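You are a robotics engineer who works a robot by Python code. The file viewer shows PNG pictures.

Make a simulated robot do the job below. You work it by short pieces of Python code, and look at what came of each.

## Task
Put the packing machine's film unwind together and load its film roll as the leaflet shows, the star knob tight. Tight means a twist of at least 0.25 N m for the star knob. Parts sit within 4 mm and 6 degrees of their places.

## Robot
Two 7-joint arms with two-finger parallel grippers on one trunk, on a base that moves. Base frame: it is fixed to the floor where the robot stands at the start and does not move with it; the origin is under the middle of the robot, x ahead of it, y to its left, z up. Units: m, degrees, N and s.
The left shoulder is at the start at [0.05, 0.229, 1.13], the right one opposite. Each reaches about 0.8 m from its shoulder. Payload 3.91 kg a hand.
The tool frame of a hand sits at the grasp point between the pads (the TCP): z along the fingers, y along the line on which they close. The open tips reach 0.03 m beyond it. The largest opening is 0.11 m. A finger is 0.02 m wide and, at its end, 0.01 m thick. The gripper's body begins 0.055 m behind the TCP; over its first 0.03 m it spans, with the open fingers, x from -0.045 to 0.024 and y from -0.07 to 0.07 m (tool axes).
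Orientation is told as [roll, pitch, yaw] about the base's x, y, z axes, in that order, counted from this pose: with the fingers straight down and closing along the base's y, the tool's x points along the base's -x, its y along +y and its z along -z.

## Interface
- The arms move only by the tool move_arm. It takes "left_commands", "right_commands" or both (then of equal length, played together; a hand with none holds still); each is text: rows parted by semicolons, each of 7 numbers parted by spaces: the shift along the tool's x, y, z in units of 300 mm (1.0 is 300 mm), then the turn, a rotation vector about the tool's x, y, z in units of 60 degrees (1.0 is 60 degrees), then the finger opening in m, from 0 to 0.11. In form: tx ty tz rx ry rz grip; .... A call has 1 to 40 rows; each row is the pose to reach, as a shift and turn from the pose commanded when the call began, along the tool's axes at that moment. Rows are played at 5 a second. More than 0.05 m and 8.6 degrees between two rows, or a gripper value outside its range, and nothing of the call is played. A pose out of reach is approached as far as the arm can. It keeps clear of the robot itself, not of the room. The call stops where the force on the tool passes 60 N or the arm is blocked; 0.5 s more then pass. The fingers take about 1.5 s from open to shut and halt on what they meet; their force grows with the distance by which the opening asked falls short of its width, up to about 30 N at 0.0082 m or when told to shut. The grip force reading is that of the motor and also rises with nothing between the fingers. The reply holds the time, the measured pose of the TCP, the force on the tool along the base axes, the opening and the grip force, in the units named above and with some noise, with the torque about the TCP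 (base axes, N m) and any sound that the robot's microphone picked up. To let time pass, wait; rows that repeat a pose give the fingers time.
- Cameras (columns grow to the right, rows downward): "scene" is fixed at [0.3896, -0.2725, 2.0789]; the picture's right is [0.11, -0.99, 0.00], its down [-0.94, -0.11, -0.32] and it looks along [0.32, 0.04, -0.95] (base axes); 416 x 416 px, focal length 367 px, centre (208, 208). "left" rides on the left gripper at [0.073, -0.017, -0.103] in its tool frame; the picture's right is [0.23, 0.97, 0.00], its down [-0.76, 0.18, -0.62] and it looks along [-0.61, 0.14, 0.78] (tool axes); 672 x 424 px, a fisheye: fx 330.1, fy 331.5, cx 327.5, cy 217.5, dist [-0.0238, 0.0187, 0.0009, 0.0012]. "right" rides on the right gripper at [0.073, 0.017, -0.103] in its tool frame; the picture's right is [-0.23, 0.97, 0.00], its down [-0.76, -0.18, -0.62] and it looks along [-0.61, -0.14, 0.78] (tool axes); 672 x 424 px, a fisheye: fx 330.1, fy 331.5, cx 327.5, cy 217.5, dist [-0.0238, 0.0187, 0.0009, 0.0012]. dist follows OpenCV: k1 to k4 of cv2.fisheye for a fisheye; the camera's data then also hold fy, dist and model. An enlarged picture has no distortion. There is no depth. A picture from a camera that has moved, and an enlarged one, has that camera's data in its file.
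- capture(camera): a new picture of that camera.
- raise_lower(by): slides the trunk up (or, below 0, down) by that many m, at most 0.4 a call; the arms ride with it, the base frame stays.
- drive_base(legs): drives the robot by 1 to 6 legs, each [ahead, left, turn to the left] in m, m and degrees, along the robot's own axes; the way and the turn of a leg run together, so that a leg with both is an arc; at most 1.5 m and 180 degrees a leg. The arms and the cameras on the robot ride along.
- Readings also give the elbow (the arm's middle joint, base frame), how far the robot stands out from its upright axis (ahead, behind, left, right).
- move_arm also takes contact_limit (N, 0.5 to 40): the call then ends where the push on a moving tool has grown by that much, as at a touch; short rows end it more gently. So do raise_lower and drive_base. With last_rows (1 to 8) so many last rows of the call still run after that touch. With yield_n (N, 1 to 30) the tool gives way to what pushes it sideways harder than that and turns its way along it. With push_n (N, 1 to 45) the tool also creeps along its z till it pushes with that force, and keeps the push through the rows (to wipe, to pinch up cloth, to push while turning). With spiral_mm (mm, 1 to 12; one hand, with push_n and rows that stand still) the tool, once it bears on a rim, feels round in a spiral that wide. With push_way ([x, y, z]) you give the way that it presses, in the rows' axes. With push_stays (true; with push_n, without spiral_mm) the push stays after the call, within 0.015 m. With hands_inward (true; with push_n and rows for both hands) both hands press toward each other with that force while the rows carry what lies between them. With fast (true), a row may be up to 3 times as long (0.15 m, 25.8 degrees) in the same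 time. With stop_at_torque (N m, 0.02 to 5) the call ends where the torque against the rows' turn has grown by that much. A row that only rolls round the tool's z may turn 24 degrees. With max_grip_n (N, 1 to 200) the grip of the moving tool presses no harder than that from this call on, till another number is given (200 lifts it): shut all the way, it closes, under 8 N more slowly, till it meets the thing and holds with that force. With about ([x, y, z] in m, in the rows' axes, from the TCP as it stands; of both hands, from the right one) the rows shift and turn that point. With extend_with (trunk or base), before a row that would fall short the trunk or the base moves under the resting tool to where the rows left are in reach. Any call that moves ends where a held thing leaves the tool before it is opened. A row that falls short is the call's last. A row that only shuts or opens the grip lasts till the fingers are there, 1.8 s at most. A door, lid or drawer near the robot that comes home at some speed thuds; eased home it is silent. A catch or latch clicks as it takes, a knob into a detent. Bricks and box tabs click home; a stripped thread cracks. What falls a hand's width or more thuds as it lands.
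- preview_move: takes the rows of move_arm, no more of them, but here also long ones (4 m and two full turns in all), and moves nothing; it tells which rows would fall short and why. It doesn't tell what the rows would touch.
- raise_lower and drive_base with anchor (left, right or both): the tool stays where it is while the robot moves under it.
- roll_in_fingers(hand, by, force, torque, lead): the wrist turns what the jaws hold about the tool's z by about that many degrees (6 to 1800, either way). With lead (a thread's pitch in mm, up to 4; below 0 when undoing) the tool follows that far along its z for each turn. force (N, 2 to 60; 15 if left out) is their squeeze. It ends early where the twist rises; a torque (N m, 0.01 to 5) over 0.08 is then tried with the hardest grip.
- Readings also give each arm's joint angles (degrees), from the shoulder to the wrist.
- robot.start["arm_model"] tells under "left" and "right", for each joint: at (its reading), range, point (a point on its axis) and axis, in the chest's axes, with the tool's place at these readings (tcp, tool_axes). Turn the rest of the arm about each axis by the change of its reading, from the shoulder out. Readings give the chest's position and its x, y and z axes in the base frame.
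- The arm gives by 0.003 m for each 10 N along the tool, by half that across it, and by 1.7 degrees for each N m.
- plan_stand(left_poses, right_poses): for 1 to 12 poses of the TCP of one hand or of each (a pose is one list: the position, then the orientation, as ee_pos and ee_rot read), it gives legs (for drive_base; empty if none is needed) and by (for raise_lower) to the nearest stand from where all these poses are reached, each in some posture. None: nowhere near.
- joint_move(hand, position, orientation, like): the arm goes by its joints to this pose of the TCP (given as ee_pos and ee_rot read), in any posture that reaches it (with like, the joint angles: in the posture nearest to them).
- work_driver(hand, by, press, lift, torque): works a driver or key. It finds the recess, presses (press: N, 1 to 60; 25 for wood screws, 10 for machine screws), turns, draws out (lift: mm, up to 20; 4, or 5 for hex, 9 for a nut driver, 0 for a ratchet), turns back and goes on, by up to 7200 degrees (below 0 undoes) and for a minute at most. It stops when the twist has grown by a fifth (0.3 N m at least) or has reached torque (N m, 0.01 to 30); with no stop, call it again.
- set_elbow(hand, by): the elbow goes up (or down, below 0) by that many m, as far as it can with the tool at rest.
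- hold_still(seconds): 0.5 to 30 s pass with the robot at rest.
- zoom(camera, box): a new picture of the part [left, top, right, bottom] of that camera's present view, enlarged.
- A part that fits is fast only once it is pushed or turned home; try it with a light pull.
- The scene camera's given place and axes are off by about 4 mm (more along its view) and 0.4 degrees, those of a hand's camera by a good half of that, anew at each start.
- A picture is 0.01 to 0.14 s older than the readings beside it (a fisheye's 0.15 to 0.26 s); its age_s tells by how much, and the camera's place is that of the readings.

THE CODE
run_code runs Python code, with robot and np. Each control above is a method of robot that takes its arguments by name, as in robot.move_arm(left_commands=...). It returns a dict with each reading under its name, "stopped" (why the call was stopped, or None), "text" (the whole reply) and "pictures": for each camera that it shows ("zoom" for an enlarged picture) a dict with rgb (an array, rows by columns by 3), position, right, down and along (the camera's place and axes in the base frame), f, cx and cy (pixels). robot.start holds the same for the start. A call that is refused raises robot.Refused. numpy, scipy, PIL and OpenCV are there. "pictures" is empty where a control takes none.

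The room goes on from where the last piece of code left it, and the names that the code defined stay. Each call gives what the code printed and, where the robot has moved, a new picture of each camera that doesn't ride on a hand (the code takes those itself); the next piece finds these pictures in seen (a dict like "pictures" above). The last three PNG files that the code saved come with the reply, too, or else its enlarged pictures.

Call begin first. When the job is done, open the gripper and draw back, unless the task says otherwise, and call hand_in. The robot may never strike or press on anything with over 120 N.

Request:
begin()

```text
The code runs in /workdir/runs/start0.
clock: 0.0
left_ee_pos: [0.4838, 0.1996, 1.3352]
left_ee_rot: [0.0, -0.1, 0.1]
left_ft_force: [-0.7, -0.7, 0.5]
left_moment: [0.02, 0.03, 0.03]
left_finger_gap: 0.1101
left_finger_force: 0.0
left_joint angles: [147.2, 9.9, -140.0, 40.0, 149.5, -115.2, 17.8]
left_elbow: [0.2306, 0.2681, 1.3781]
right_ee_pos: [0.3793, -0.1724, 1.3235]
right_ee_rot: [0.0, 0.0, -0.1]
right_ft_force: [-0.9, -0.4, 0.7]
right_moment: [0.02, 0.01, 0.0]
right_finger_gap: 0.1102
right_finger_force: 0.1
right_joint angles: [151.1, 28.6, -109.7, 74.8, -41.2, 115.2, -132.0]
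right_elbow: [0.1941, -0.3612, 1.3725]
trunk travel left (down, up): [-0.35, 0.153]
robot x, y, heading: [-0.0001, 0.0005, -0.3]
stands out: [0.529, 0.295, 0.339, 0.433]
chest position: [-0.0012, 0.0002, 1.1298]
chest axes: [[1.0, 0.0, 0.0], [0.0, 1.0, 0.0], [0.0, 0.0, 1.0]]
at 0 s; pictures: scene
```

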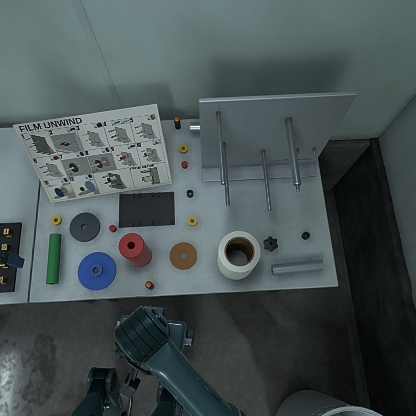

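```python
from PIL import Image
import os
print(os.getcwd())
def sv(p,name,scale=1):
    im=Image.fromarray(np.asarray(p['rgb']).astype(np.uint8))
    if scale!=1: im=im.resize((int(im.width*scale),int(im.height*scale)),Image.LANCZOS)
    im.save(name)
    return name
r=robot.zoom(camera='scene',box=[10,95,180,215]); p=r['pictures']['zoom']; print(p['rgb'].shape, {k:v for k,v in p.items() if k!='rgb'}); sv(p,'a.png')
r=robot.zoom(camera='scene',box=[170,80,370,230]); sv(r['pictures']['zoom'],'b.png')
r=robot.zoom(camera='scene',box=[30,180,340,310]); sv(r['pictures']['zoom'],'c.png')
print({k:(v if k not in('pictures',) else list(v)) for k,v in robot.start.items()})
```

```text
/workdir/runs/start0
(416, 416, 3) {'position': array([ 0.3896, -0.2725,  2.0789]), 'right': array([ 0.1126, -0.9936,  0.    ]), 'down': array([-0.9421, -0.1068, -0.3179]), 'along': array([ 0.3159,  0.0358, -0.9481]), 'f': 898.8, 'cx': 484.5, 'cy': 337.7, 'age_s': 0.059}
{'stopped': None, 'text': 'clock: 0.0\nleft_ee_pos: [0.4838, 0.1996, 1.3352]\nleft_ee_rot: [0.0, -0.1, 0.1]\nleft_ft_force: [-0.7, -0.7, 0.5]\nleft_moment: [0.02, 0.03, 0.03]\nleft_finger_gap: 0.1101\nleft_finger_force: 0.0\nleft_joint angles: [147.2, 9.9, -140.0, 40.0, 149.5, -115.2, 17.8]\nleft_elbow: [0.2306, 0.2681, 1.3781]\nright_ee_pos: [0.3793, -0.1724, 1.3235]\nright_ee_rot: [0.0, 0.0, -0.1]\nright_ft_force: [-0.9, -0.4, 0.7]\nright_moment: [0.02, 0.01, 0.0]\nright_finger_gap: 0.1102\nright_finger_force: 0.1\nright_joint angles: [151.1, 28.6, -109.7, 74.8, -41.2, 115.2, -132.0]\nright_elbow: [0.1941, -0.3612, 1.3725]\ntrunk travel left (down, up): [-0.35, 0.153]\nrobot x, y, heading: [-0.0001, 0.0005, -0.3]\nstands out: [0.529, 0.295, 0.339, 0.433]\nchest position: [-0.0012, 0.0002, 1.1298]\nchest axes: [[1.0, 0.0, 0.0],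 [0.0, 1.0, 0.0], [0.0, 0.0, 1.0]]', 'clock': 0.0, 'left_ee_pos': [0.4838, 0.1996, 1.3352], 'left_ee_rot': [0.0, -0.1, 0.1], 'left_ft_force': [-0.7, -0.7, 0.5], 'left_moment': [0.02, 0.03, 0.03], 'left_finger_gap': 0.1101, 'left_finger_force': 0.0, 'left_joint angles': [147.2, 9.9, -140.0, 40.0, 149.5, -115.2, 17.8], 'left_elbow': [0.2306, 0.2681, 1.3781], 'right_ee_pos': [0.3793, -0.1724, 1.3235], 'right_ee_rot': [0.0, 0.0, -0.1], 'right_ft_force': [-0.9, -0.4, 0.7], 'right_moment': [0.02, 0.01, 0.0], 'right_finger_gap': 0.1102, 'right_finger_force': 0.1, 'right_joint angles': [151.1, 28.6, -109.7, 74.8, -41.2, 115.2, -132.0], 'right_elbow': [0.1941, -0.3612, 1.3725], 'trunk travel left (down, up)': [-0.35, 0.153], 'robot x, y, heading': [-0.0001, 0.0005, -0.3], 'stands out': [0.529, 0.295, 0.339, 0.433], 'chest position': [-0.0012, 0.0002, 1.1298], 'chest axes': [[1.0, 0.0, 0.0], [0.0, 1.0, 0.0], [0.0, 0.0, 1.0]], 'pictures': ['scene', 'right', 'left'], 'arm_model': {'left': {'at': [147.22, 9.9, -140.03, 39.99, 149.51, -115.17, 17.81], 'range': [[-66.0, 170.0], [-23.0, 147.0], [-147.0, 147.0], [2.0, 144.0], [-164.0, 164.0], [-115.0, 115.0], [-172.0, 172.0]], 'point': [[0.05, 0.1646, 0.0], [0.05, 0.229, 0.0], [0.0996, 0.245, 0.077], [0.2294, 0.2696, 0.2503], [0.3082, 0.2551, 0.3069], [0.4839, 0.199, 0.3941], [0.484, 0.199, 0.3391]], 'axis': [[0.0, -1.0, 0.0], [-0.8407, 0.0, 0.5415], [-0.5334, -0.1719, -0.8282], [0.4688, 0.7549, -0.4586], [-0.8612, 0.2751, -0.4275], [-0.3042, -0.9526, -0.0001], [-0.0024, 0.0006, 1.0]], 'slides': [False, False, False, False, False, False, False], 'tcp': [0.4843, 0.1989, 0.2041], 'tool_axes': [[-1.0, -0.0017, -0.0024], [-0.0017, 1.0, -0.0007], [0.0024, -0.0006, -1.0]]}, 'right': {'at': [151.1, 28.59, -109.67, 74.79, -41.19, 115.16, -132.02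], 'range': [[-66.0, 170.0], [-23.0, 147.0], [-147.0, 147.0], [2.0, 144.0], [-164.0, 164.0], [-115.0, 115.0], [-172.0, 172.0]], 'point': [[0.05, -0.1646, 0.0], [0.05, -0.229, 0.0], [0.0895, -0.2735, 0.0715], [0.1918, -0.3608, 0.2429], [0.2555, -0.3099, 0.2974], [0.3791, -0.1727, 0.3842], [0.3791, -0.1727, 0.3292]], 'axis': [[0.0, -1.0, 0.0], [0.8755, 0.0, -0.4833], [0.4244, -0.4786, 0.7687], [-0.7465, 0.2955, 0.5961], [0.6058, 0.6723, 0.4254], [-0.7429, 0.6694, 0.0002], [0.0001, 0.0003, -1.0]], 'slides': [False, False, False, False, False, False, False], 'tcp': [0.3791, -0.1727, 0.1942], 'tool_axes': [[-1.0, 0.0, -0.0001], [0.0, 1.0, 0.0003], [0.0001, 0.0003, -1.0]]}}}
at 0 s; pictures: a.png, b.png, c.png
```

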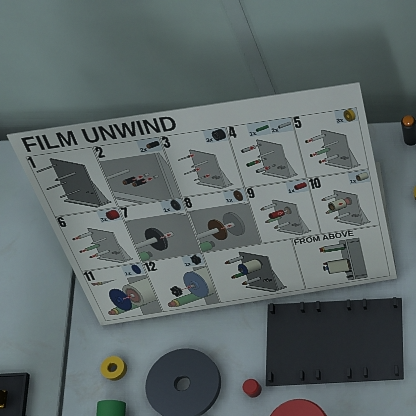

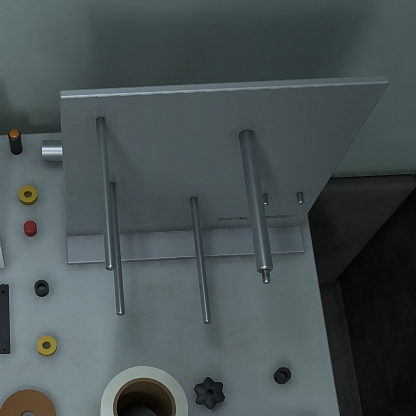

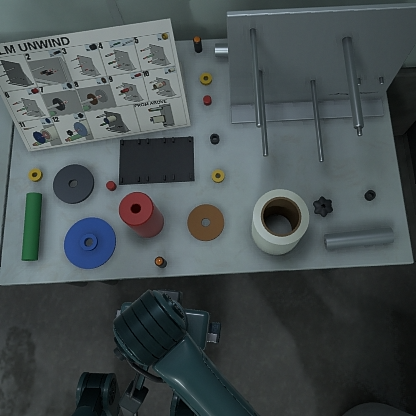

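```python
for c in ['left','right']:
    r=robot.capture(camera=c); p=r['pictures'][c]; print({k:v for k,v in p.items() if k!='rgb'}); sv(p,c+'.png',1.5)
r=robot.zoom(camera='scene',box=[10,100,96,186]); sv(r['pictures']['zoom'],'a.png',2)
```

```text
{'position': array([0.4117, 0.1819, 1.4374]), 'right': array([-0.2301,  0.9732, -0.0018]), 'down': array([0.7598, 0.1808, 0.6244]), 'along': array([ 0.608 ,  0.1423, -0.7811]), 'f': 330.1, 'cx': 327.5, 'cy': 217.5, 'fy': 331.5, 'dist': array([-0.0238,  0.0187,  0.0009,  0.0012]), 'model': 'fisheye', 'age_s': 0.218}
{'position': array([ 0.306 , -0.1551,  1.4278]), 'right': array([2.261e-01, 9.741e-01, 3.000e-04]), 'down': array([ 0.762, -0.177,  0.623]), 'along': array([ 0.6069, -0.1407, -0.7823]), 'f': 330.1, 'cx': 327.5, 'cy': 217.5, 'fy': 331.5, 'dist': array([-0.0238,  0.0187,  0.0009,  0.0012]), 'model': 'fisheye', 'age_s': 0.172}
at 0 s; pictures: left.png, right.png, a.png
```

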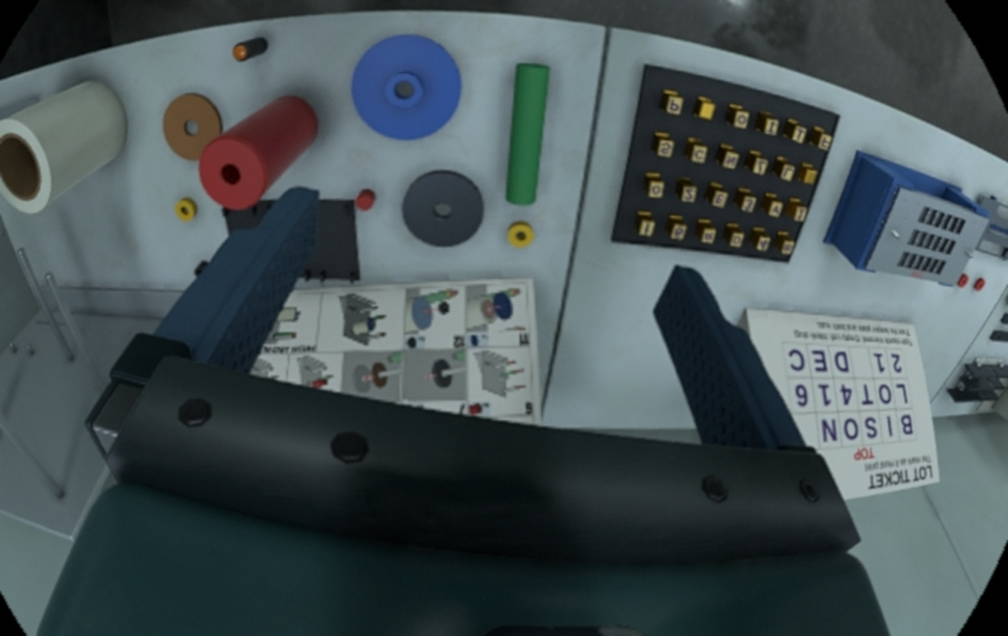

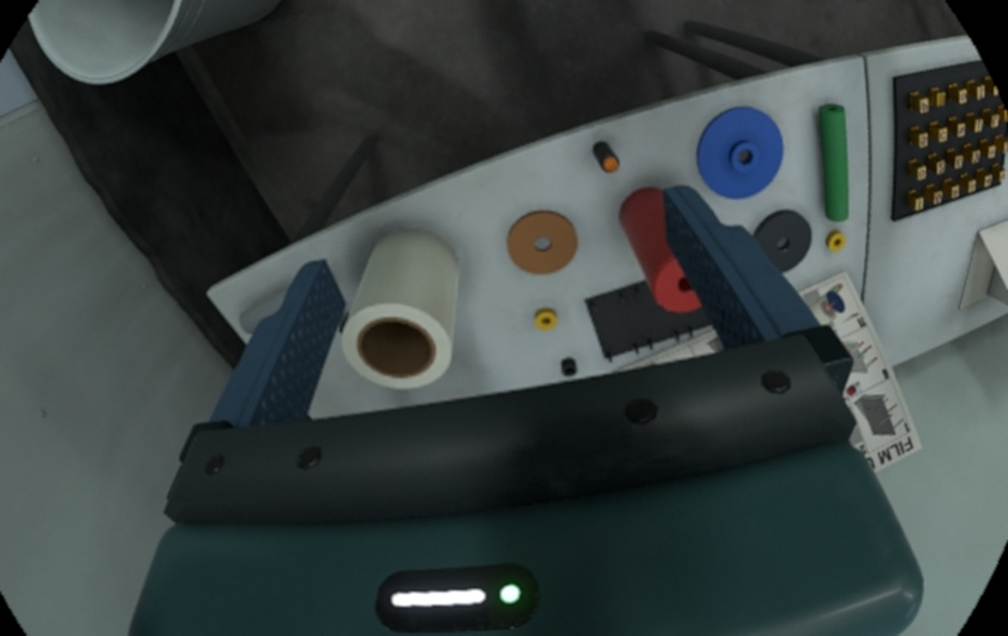

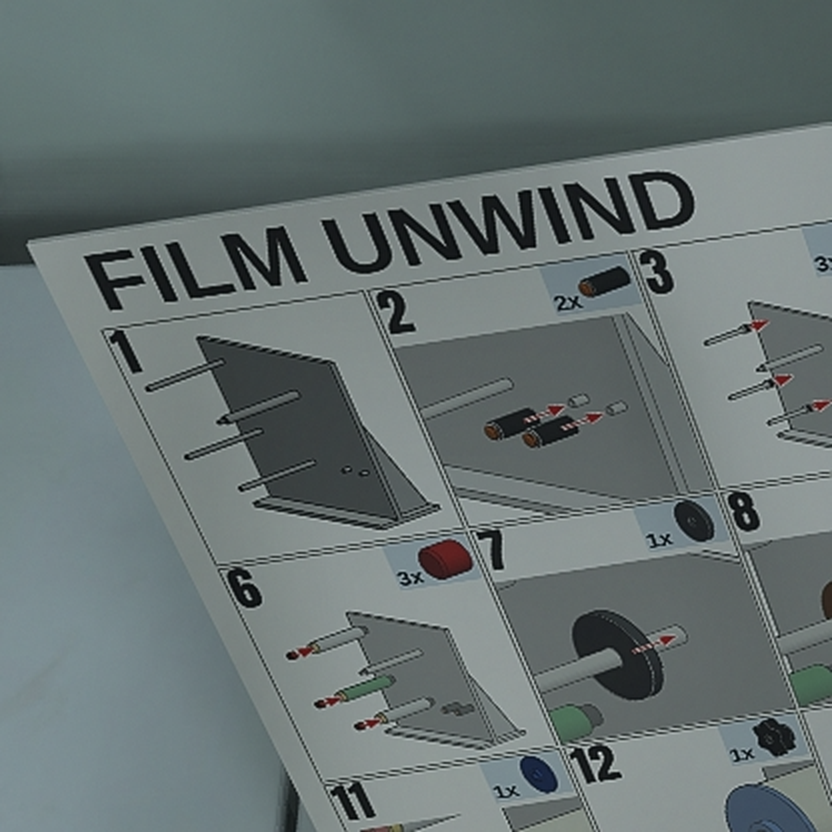

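```python
def zs(cam,box,name,scale=2):
    r=robot.zoom(camera=cam,box=list(box)); p=r['pictures']['zoom']; sv(p,name,scale); return p
zs('scene',[45,115,115,185],'a.png',2.4)
zs('scene',[100,105,170,175],'b.png',2.4)
zs('scene',[35,155,105,225],'c.png',2.4)
```

```text
at 0 s; pictures: a.png, b.png, c.png
```

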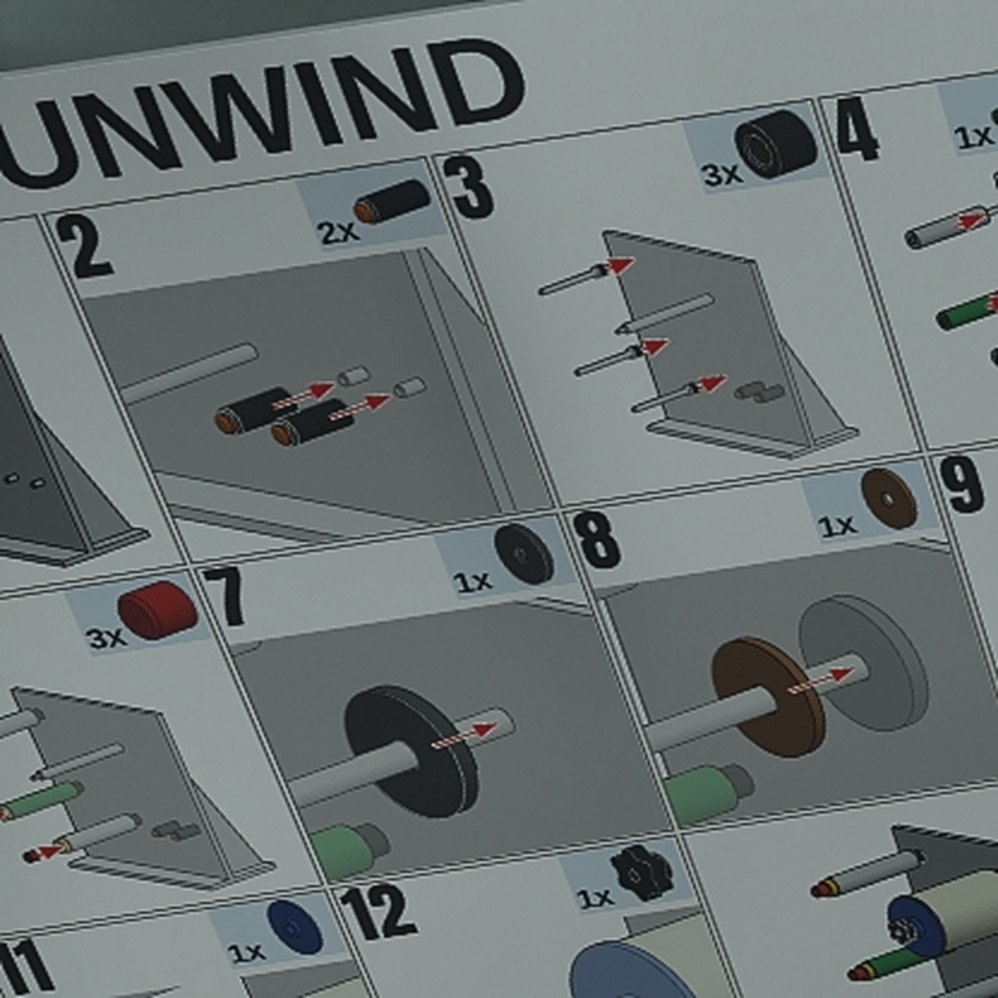

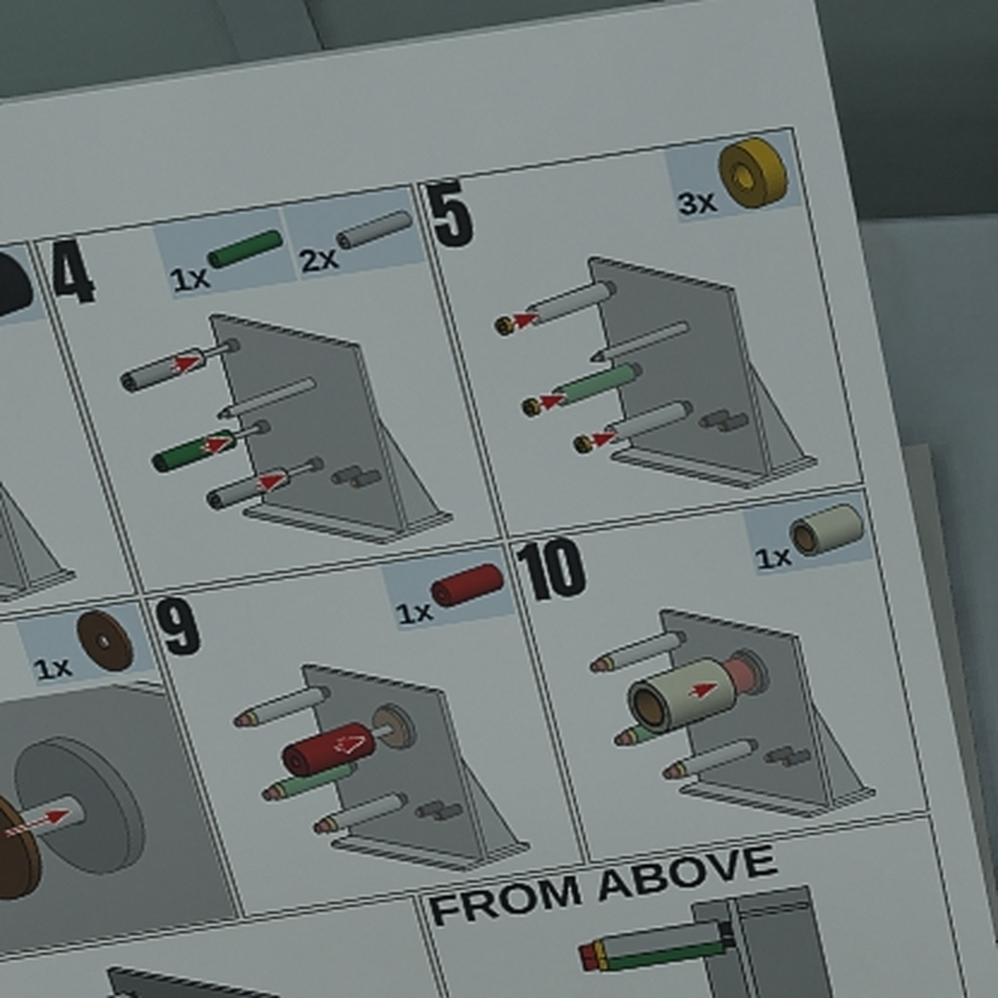

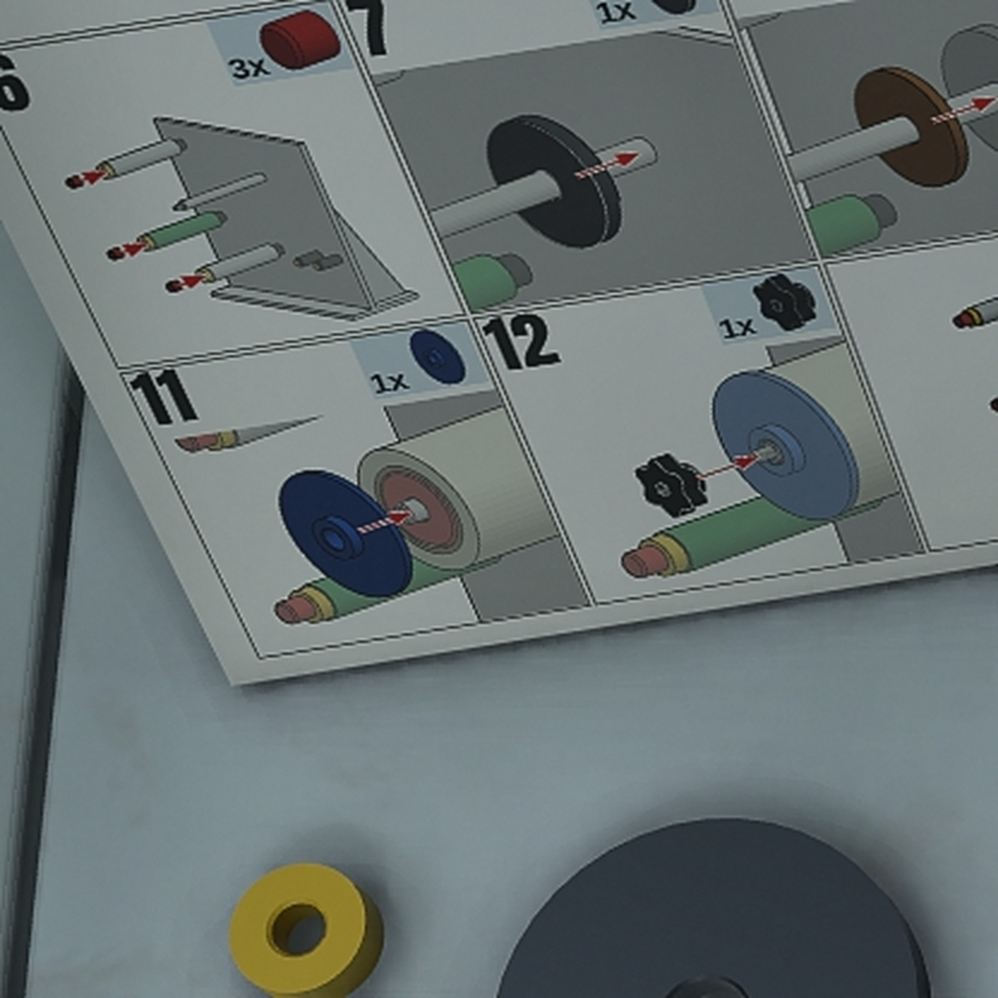

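```python
zs('scene',[100,140,175,215],'a.png',2.4)
zs('scene',[40,190,160,310],'b.png',2.4)
zs('scene',[160,190,330,310],'c.png',2.4)
```

```text
at 0 s; pictures: a.png, b.png, c.png
```

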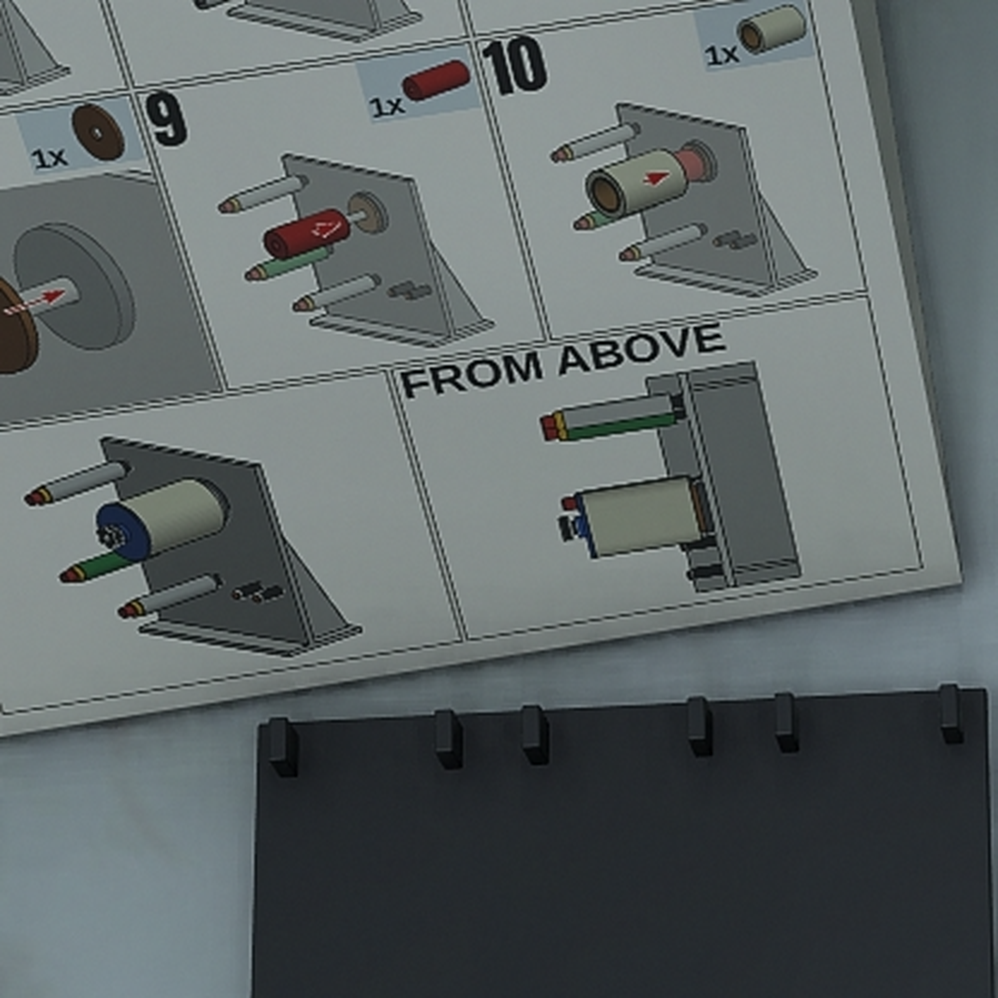

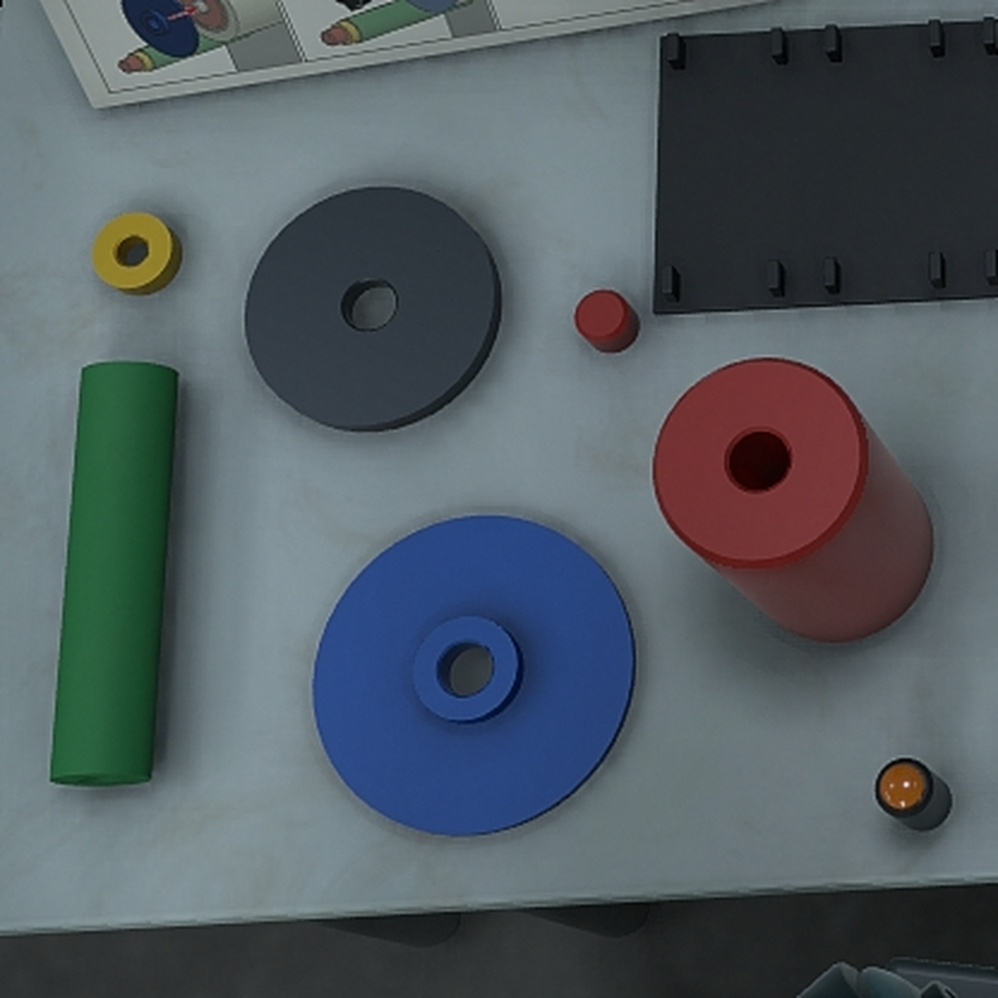

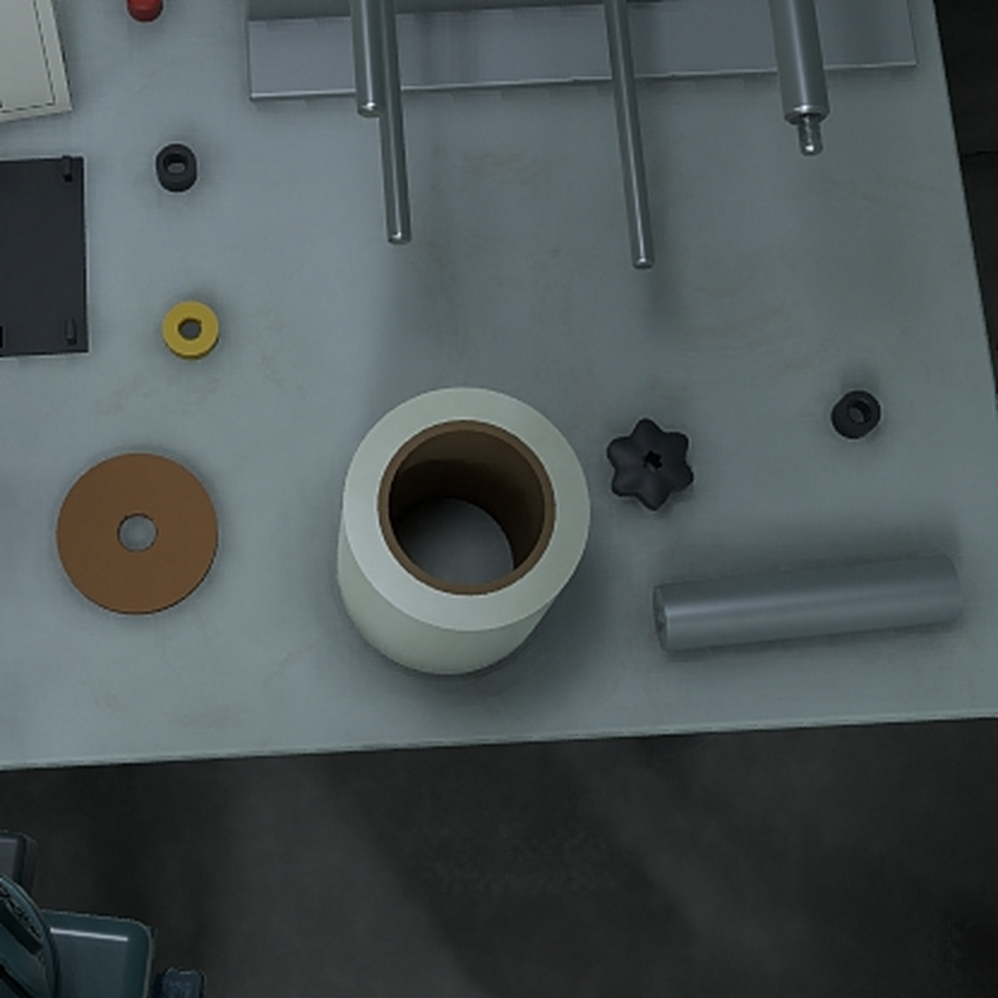

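```python
zs('scene',[160,105,235,180],'a.png',2.4)
zs('scene',[240,105,340,205],'b.png',2.4)
zs('scene',[0,170,70,310],'c.png',2)
```

```text
at 0 s; pictures: a.png, b.png, c.png
```

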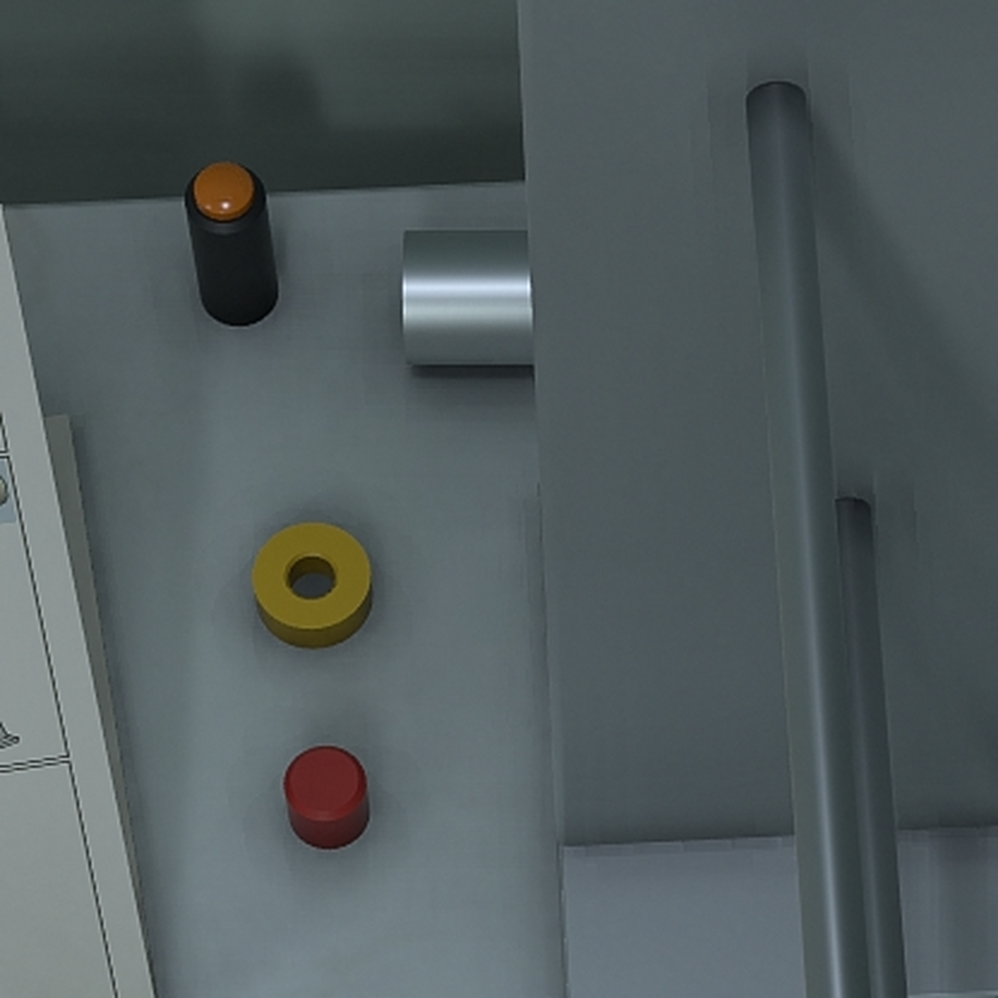

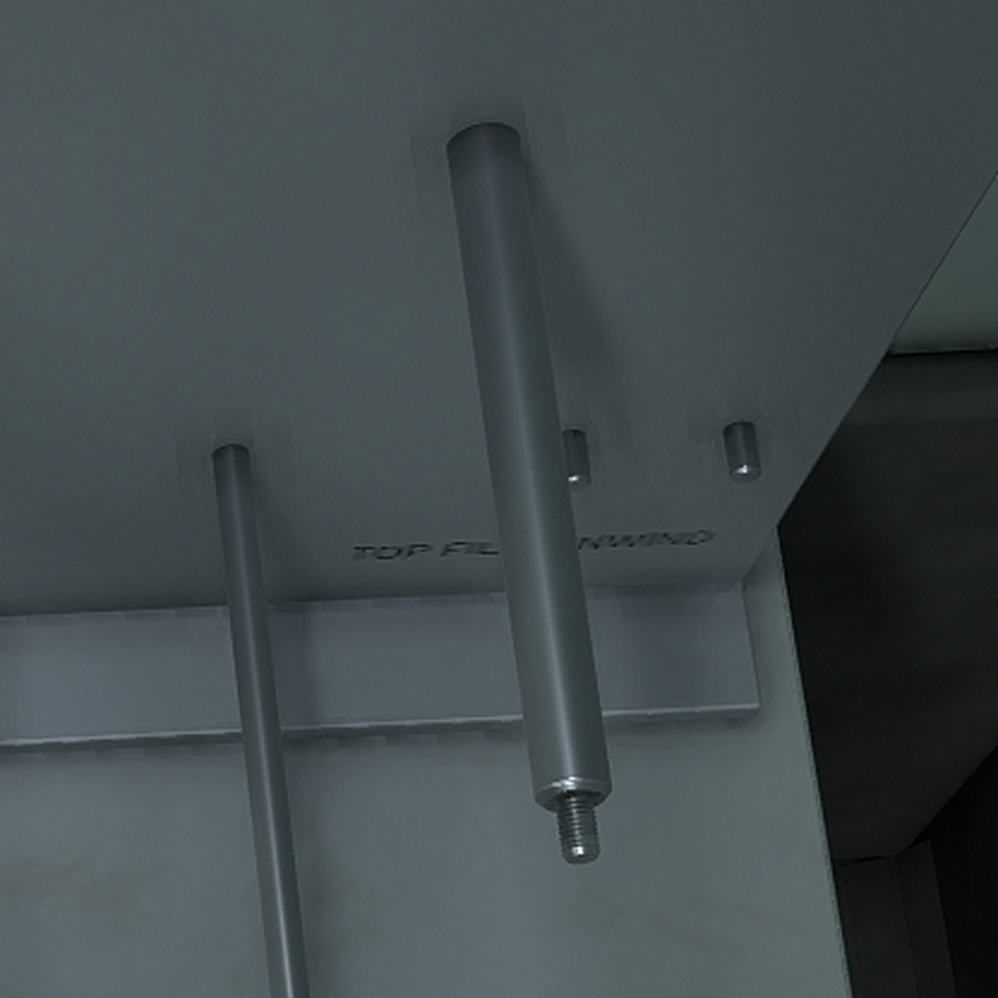

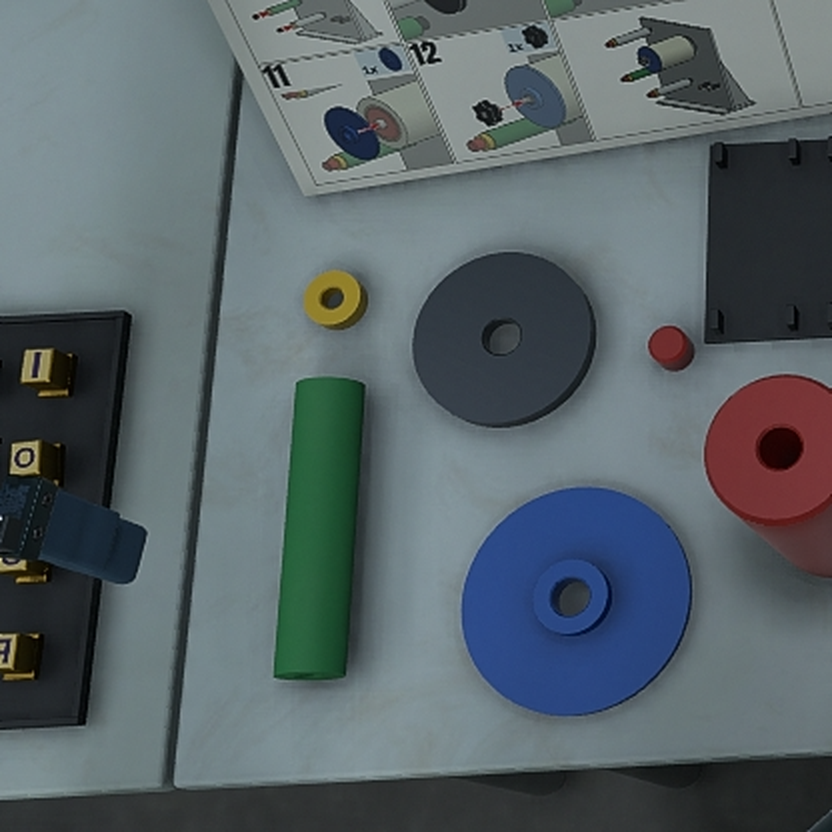

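```python
import cv2, time
from scipy.spatial.transform import Rotation as Rot, Slerp
from scipy.optimize import least_squares
from PIL import ImageDraw
np.set_printoptions(precision=4,suppress=True,linewidth=150)
A=np.array
R0=np.diag([-1.,1,-1])
def rpy2R(r): return Rot.from_euler('xyz',r,degrees=True).as_matrix()@R0
def R2rpy(R): return Rot.from_matrix(R@R0.T).as_euler('xyz',degrees=True)
def unit(v): v=A(v,float); return v/np.linalg.norm(v)
def ray(p,u,v):
    x=(u-p['cx'])/p['f']; y=(v-p['cy'])/p.get('fy',p['f'])
    if p.get('model')=='fisheye':
        td=np.hypot(x,y); k=p['dist']; t=td
        for i in range(20):
            t=td/(1+k[0]*t**2+k[1]*t**4+k[2]*t**6+k[3]*t**8)
        s=np.sin(t)/max(td,1e-9); d=A([x*s,y*s,np.cos(t)])
    else: d=unit([x,y,1])
    return A(p['position']), d[0]*A(p['right'])+d[1]*A(p['down'])+d[2]*A(p['along'])
def proj(p,X):
    X=A(X,float); d=X-A(p['position']); x=d@A(p['right']); y=d@A(p['down']); z=d@A(p['along'])
    if p.get('model')=='fisheye':
        r=np.hypot(x,y); t=np.arctan2(r,z); k=p['dist']; td=t*(1+k[0]*t**2+k[1]*t**4+k[2]*t**6+k[3]*t**8)
        s=td/np.maximum(r,1e-12)
        return np.stack([p['cx']+p['f']*x*s,p['cy']+p['fy']*y*s],-1)
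    return np.stack([p['cx']+p['f']*x/z,p['cy']+p.get('fy',p['f'])*y/z],-1)
def onz(p,u,v,z):
    o,d=ray(p,u,v); return o+d*(z-o[2])/d[2]
def tri(obs):
    M=np.zeros((3,3)); b=np.zeros(3); rs=[ray(*o) for o in obs]
    for o,d in rs:
        P=np.eye(3)-np.outer(d,d); M+=P; b+=P@o
    X=np.linalg.solve(M,b)
    return X,[round(float(np.linalg.norm(np.cross(X-o,d)))*1000,1) for o,d in rs]
pl=robot.capture(camera='left')['pictures']['left']; pr=robot.capture(camera='right')['pictures']['right']; ps=robot.capture(camera='scene')['pictures']['scene']
def sz(box,u,v,S=998.4):
    return box[0]+u/S*(box[2]-box[0]), box[1]+v/S*(box[3]-box[1])
print(tri([(pl,192/1.5,128/1.5),(pr,543/1.5,243/1.5),(ps,183.4,255.5)]))
print(tri([(pl,443/1.5,209/1.5),(pr,783/1.5,243/1.5),(ps,84.6,226.5)]))
print(tri([(pl,520/1.5,235/1.5),(pr,836/1.5,241/1.5),(ps,56,220)]))
print(tri([(pl,231/1.5,174/1.5),(pr,686/1.5,285/1.5),(ps,131,245)]))
```

```text
(array([ 0.6174, -0.1626,  0.8789]), [2.7, 3.1, 2.9])
(array([0.6774, 0.1818, 0.8812]), [1.7, 0.5, 2.0])
(array([0.6901, 0.2833, 0.8803]), [2.9, 0.7, 2.4])
(array([ 0.6016, -0.0236,  1.037 ]), [1.9, 0.4, 2.2])
at 0 s; pictures: none, as the robot has not moved
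```

```python
T=0.872
pts={'green':(54,258,T+.015),'blue':(97,271,T+.005),'dark':(85,227,T+.01),'y1':(56,220,T+.012),'cap1':(113,228,T+.01),'core':(131,245,T+.16),'sens1':(148.6,285,T+.04),'brown':(183.4,255.5,T),'y2':(192.5,221,T+.01),'sp1':(190,193.5,T+.01),'cap2':(184.5,165,T+.01),'y3':(183.5,149,T+.01),'sens2':(178,127,T),'roll':(239,251,T+.16),'knob':(270.6,244,T+.02),'sp2':(306,236,T+.01),'gray1':(297,267,T+.015),'gray2end':(190.5,127.5,T+.015),
'footL':(202.7,182,T+.008),'footR':(316,177.5,T+.008),'plateBL':(202.4,168.5,T+.008),'plateBR':(314.6,163.5,T+.008),'tabFL':(27,302,T),'tabFR':(351,288,T),'tabB':(175,120,T),'tabBR':(319,158,T),'leafBL':(51,203,T),'leafBR':(172,184,T),'rackA':(119,195,T),'rackB':(175,224,T)}
for k,(u,v,z) in pts.items(): print(k,onz(ps,u,v,z))
```

```text
green [0.5585 0.2539 0.887 ]
blue [0.5338 0.1084 0.877 ]
dark [0.6743 0.178  0.882 ]
y1 [0.687  0.2804 0.884 ]
cap1 [0.6815 0.0833 0.882 ]
core [ 0.6004 -0.0233  1.032 ]
sens1 [ 0.5048 -0.0723  0.912 ]
brown [ 0.6172 -0.1645  0.872 ]
y2 [ 0.7362 -0.1802  0.882 ]
sp1 [ 0.8343 -0.159   0.882 ]
cap2 [ 0.9401 -0.1255  0.882 ]
y3 [ 1.003  -0.1134  0.882 ]
sens2 [ 1.0968 -0.0794  0.872 ]
roll [ 0.6182 -0.3368  1.032 ]
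knob [ 0.6838 -0.447   0.892 ]
sp2 [ 0.727  -0.5648  0.882 ]
gray1 [ 0.6185 -0.5375  0.887 ]
gray2end [ 1.0911 -0.1279  0.887 ]
footL [ 0.8831 -0.1978  0.88  ]
footR [ 0.9453 -0.5944  0.88  ]
plateBL [ 0.9347 -0.1906  0.88  ]
plateBR [ 0.9995 -0.5883  0.88  ]
tabFL [0.4122 0.3115 0.872 ]
tabFR [ 0.5729 -0.7165  0.872 ]
tabB [ 1.1253 -0.064   0.872 ]
tabBR [ 1.0274 -0.6059  0.872 ]
leafBL [0.7484 0.3183 0.872 ]
leafBR [ 0.8665 -0.0901  0.872 ]
rackA [0.8044 0.0886 0.872 ]
rackB [ 0.7218 -0.1214  0.872 ]
at 0 s; pictures: none, as the robot has not moved
```

```python
S={'last':robot.start}
def upd(r):
    if 'left_ee_pos' in r: S['last']=r
    return r
def pose(h,r=None):
    r=r or S['last']; return A(r[h+'_ee_pos'],float), rpy2R(r[h+'_ee_rot'])
GR={'left':0.11,'right':0.11}
def brief(r,h):
    t=r['text'].split('\n'); extra=[l for l in t if not any(l.startswith(k) for k in ('left_','right_','clock','trunk travel','robot x','stands out','chest'))]
    print(f"[{r.get('clock')}] {h} pos{r[h+'_ee_pos']} rot{r[h+'_ee_rot']} F{r[h+'_ft_force']} M{r[h+'_moment']} gap{r[h+'_finger_gap']} gf{r[h+'_finger_force']} q{r[h+'_joint angles']} el{r[h+'_elbow']} stop={r['stopped']}",*extra)
def mkrows(p0,Ra,wps,step=0.04,astep=7.5):
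    # wps: list of (pos,R,grip); returns rows relative to (p0,Ra)
    rows=[]; pc,Rc=p0,Ra
    for p,R,g in wps:
        p=A(p,float); rv=Rot.from_matrix(Rc.T@R).as_rotvec()
        n=max(1,int(np.ceil(np.linalg.norm(p-pc)/step-1e-6)),int(np.ceil(np.degrees(np.linalg.norm(rv))/astep-1e-6)))
        for i in range(1,n+1):
            pi=pc+(p-pc)*i/n; Ri=Rc@Rot.from_rotvec(rv*i/n).as_matrix()
            rows.append(list(Ra.T@(pi-p0)/0.3)+list(np.degrees(Rot.from_matrix(Ra.T@Ri).as_rotvec())/60)+[g])
        pc,Rc=p,R
    return rows
def fmt(rows): return '; '.join(' '.join(f'{x:.5f}' for x in r) for r in rows)
def go(h,p=None,R=None,g=None,step=0.04,astep=7.5,hold=0,quiet=False,**kw):
    p0,Ra=pose(h); 
    if g is not None: GR[h]=g
    p=p0 if p is None else A(p,float); R=Ra if R is None else R
    while True:
        p0,Ra=pose(h)
        rows=mkrows(p0,Ra,[(p,R,GR[h])],step,astep); more=len(rows)+hold>40
        rows=rows[:max(1,min(38,len(rows)-1))] if more else rows+[rows[-1]]*hold
        r=upd(robot.move_arm(**{h+'_commands':fmt(rows)},**kw))
        if not more or r['stopped']: break
    if not quiet: brief(r,h)
    return r
def prev(h,wps):
    p0,Ra=pose(h); rows=mkrows(p0,Ra,[(p,R,GR[h]) for p,R in wps],0.1,20)
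    r=robot.preview_move(**{h+'_commands':fmt(rows)}); print(r['text']); return r
def cap(c,name=None,scale=1.5):
    r=upd(robot.capture(camera=c)); p=r['pictures'][c]
    if name: sv(p,name,scale)
    return p
r=robot.capture(camera='left'); print(r.keys()); print(r['text'])
print(onz(ps,103,370,0.15),onz(ps,103,370,0.3))
zs('scene',[60,290,260,416],'a.png',2)
zs('right',[100,0,520,200],'b.png',1.5)
print(robot.plan_stand(right_poses=[[1.09,-0.13,0.9,0,0,0]])['text'])
```

```text
dict_keys(['stopped', 'text', 'taken', 'pictures'])
taken
[0.156  0.2109 0.15  ] [0.1742 0.1733 0.3   ]
legs: [[0.3, -0.225, 0.0], [0.0, 0.0, 90.0]]
by: 0.0
at 0 s; pictures: scene, a.png, b.png
```

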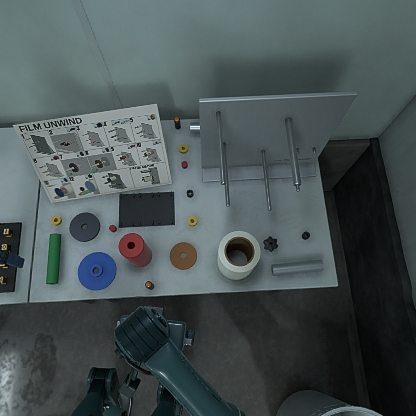

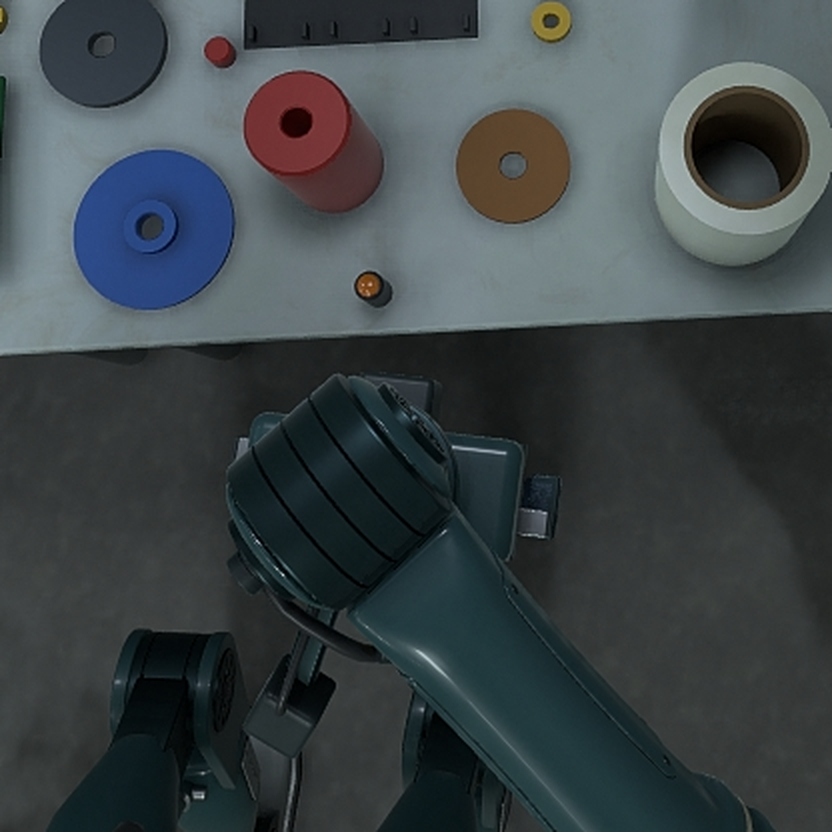

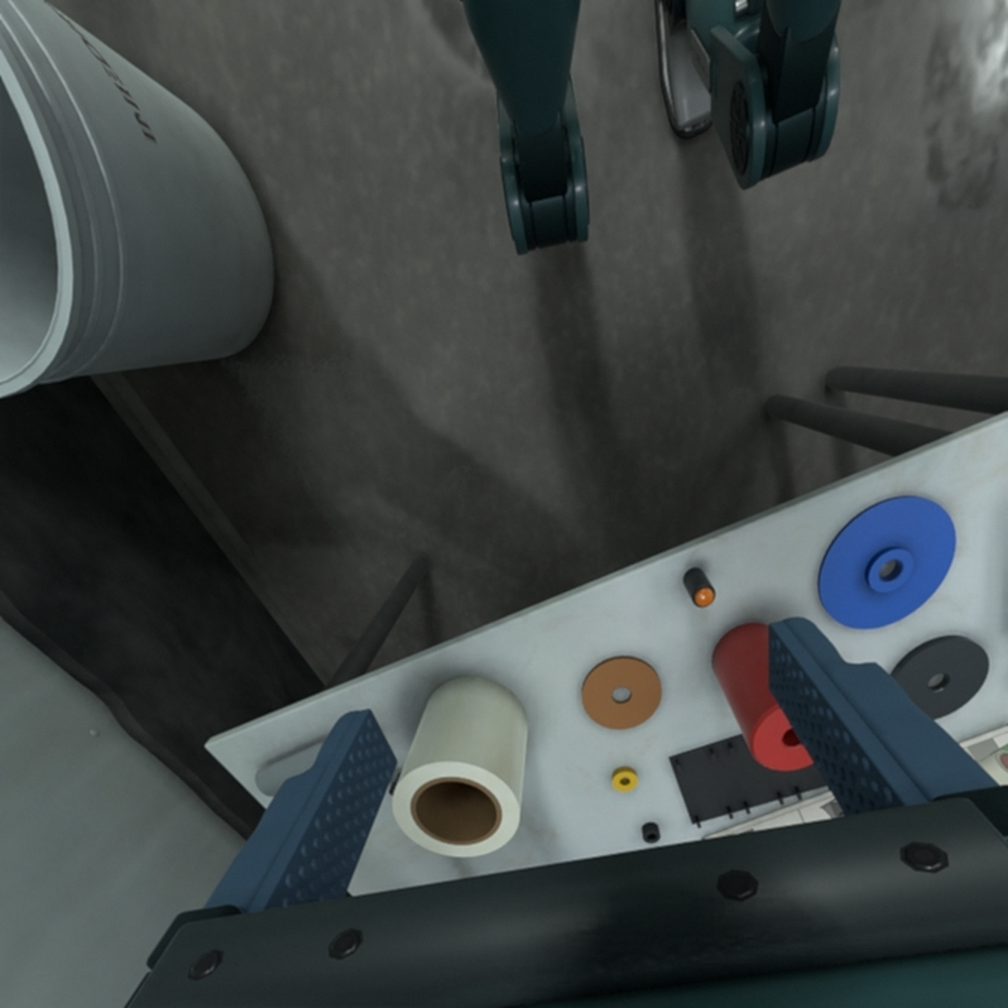

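```python
AM=robot.start['arm_model']
def rodr(a,t):
    K=A([[0,-a[2],a[1]],[a[2],0,-a[0]],[-a[1],a[0],0]]); return np.eye(3)+np.sin(t)*K+(1-np.cos(t))*K@K
MD={h:dict(at=A(AM[h]['at']),rg=A(AM[h]['range']),pt=A(AM[h]['point']),ax=A([unit(a) for a in AM[h]['axis']]),tcp=A(AM[h]['tcp']),R=A(AM[h]['tool_axes']).T) for h in ('left','right')}
def fk(h,q,full=False):
    m=MD[h]; R=np.eye(3); t=np.zeros(3); P=[];AX=[]
    for i in range(7):
        P.append(R@m['pt'][i]+t); AX.append(R@m['ax'][i])
        Ri=rodr(m['ax'][i],np.radians(q[i]-m['at'][i])); t=R@(m['pt'][i]-Ri@m['pt'][i])+t; R=R@Ri
    p=R@m['tcp']+t; Rt=R@m['R']
    return (p,Rt,A(P),A(AX)) if full else (p,Rt)
def chest(r=None):
    r=r or S['last']; return A(r['chest position']),A(r['chest axes']).T
def ik1(h,pc,Rc,q0,it=60,mg=3):
    m=MD[h]; q=A(q0,float); lo=m['rg'][:,0]+mg; hi=m['rg'][:,1]-mg; q=np.clip(q,lo,hi)
    for k in range(it):
        p,R,P,AX=fk(h,q,True); e=np.r_[pc-p,0.25*Rot.from_matrix(Rc@R.T).as_rotvec()]
        if np.linalg.norm(e)<2e-4: return q,True
        J=np.vstack([np.cross(AX,p-P).T,0.25*AX.T])
        for _ in range(2):
            dq=J.T@np.linalg.solve(J@J.T+4e-4*np.eye(6),e)
            bad=((q<=lo)&(dq<0))|((q>=hi)&(dq>0))
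            if not bad.any(): break
            J=J.copy(); J[:,bad]=0
        dq=np.degrees(dq); s=np.abs(dq).max()
        if s>25: dq*=25/s
        q=np.clip(q+dq,lo,hi)
    return q,False
def margin(h,q): rg=MD[h]['rg']; return float(np.minimum(q-rg[:,0],rg[:,1]-q).min())
rng=np.random.default_rng(0)
def iks(h,p,R,ch=None,n=25):
    cp,cR=ch or chest(); pc=cR.T@(A(p)-cp); Rc=cR.T@R; out=[]; rg=MD[h]['rg']
    for i in range(n):
        q,ok=ik1(h,pc,Rc,rng.uniform(rg[:,0],rg[:,1]))
        if ok: out.append((margin(h,q),q,cR@fk(h,q,True)[2][3]+cp))
    out.sort(key=lambda o:-o[0]); return out
for h in MD:
    p,R,P,AX=fk(h,np.zeros(7),True); print(h,p,'\n',R,'\n',P,'\n',AX)
for k,(u,v,z) in {'corner':(378,140,0),'wallbase':(340,141,0),'rwall':(416,290,0),'rskirt':(385,330,0),'rskirt2':(335,190,0),'drum':(320,392,0.85)}.items(): print(k,onz(ps,u,v,z))
```

```text
left [ 0.05    0.2291 -0.8   ] 
 [[-1.     -0.      0.0001]
 [-0.      1.      0.0001]
 [-0.0001 -0.     -1.    ]] 
 [[ 0.05    0.1646  0.    ]
 [ 0.05    0.229   0.    ]
 [ 0.05    0.229  -0.093 ]
 [ 0.07    0.2291 -0.31  ]
 [ 0.05    0.229  -0.406 ]
 [ 0.05    0.229  -0.61  ]
 [ 0.05    0.2291 -0.665 ]] 
 [[ 0.     -1.      0.    ]
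 [ 1.      0.     -0.0001]
 [ 0.0001  0.      1.    ]
 [ 0.0001 -1.      0.    ]
 [-0.      0.      1.    ]
 [ 0.0001 -1.     -0.    ]
 [-0.0001 -0.0001  1.    ]]
right [ 0.0499 -0.2291 -0.8   ] 
 [[-1.      0.     -0.    ]
 [ 0.      1.      0.0001]
 [ 0.      0.0001 -1.    ]] 
 [[ 0.05   -0.1646  0.    ]
 [ 0.05   -0.229   0.    ]
 [ 0.05   -0.229  -0.093 ]
 [ 0.0699 -0.229  -0.31  ]
 [ 0.0499 -0.229  -0.406 ]
 [ 0.0499 -0.229  -0.61  ]
 [ 0.0499 -0.229  -0.665 ]] 
 [[ 0.     -1.      0.    ]
 [-1.      0.     -0.    ]
 [-0.     -0.0001 -1.    ]
 [-0.     -1.      0.0001]
 [-0.     -0.0001 -1.    ]
 [-0.     -1.      0.    ]
 [-0.      0.0001 -1.    ]]
corner [ 1.6577 -1.2177  0.    ]
wallbase [ 1.6233 -0.9774  0.    ]
rwall [ 0.7351 -1.396   0.    ]
rskirt [ 0.5025 -1.2165  0.    ]
rskirt2 [ 1.2836 -0.9469  0.    ]
drum [ 0.2545 -0.6284  0.85  ]
at 0 s; pictures: none, as the robot has not moved
```

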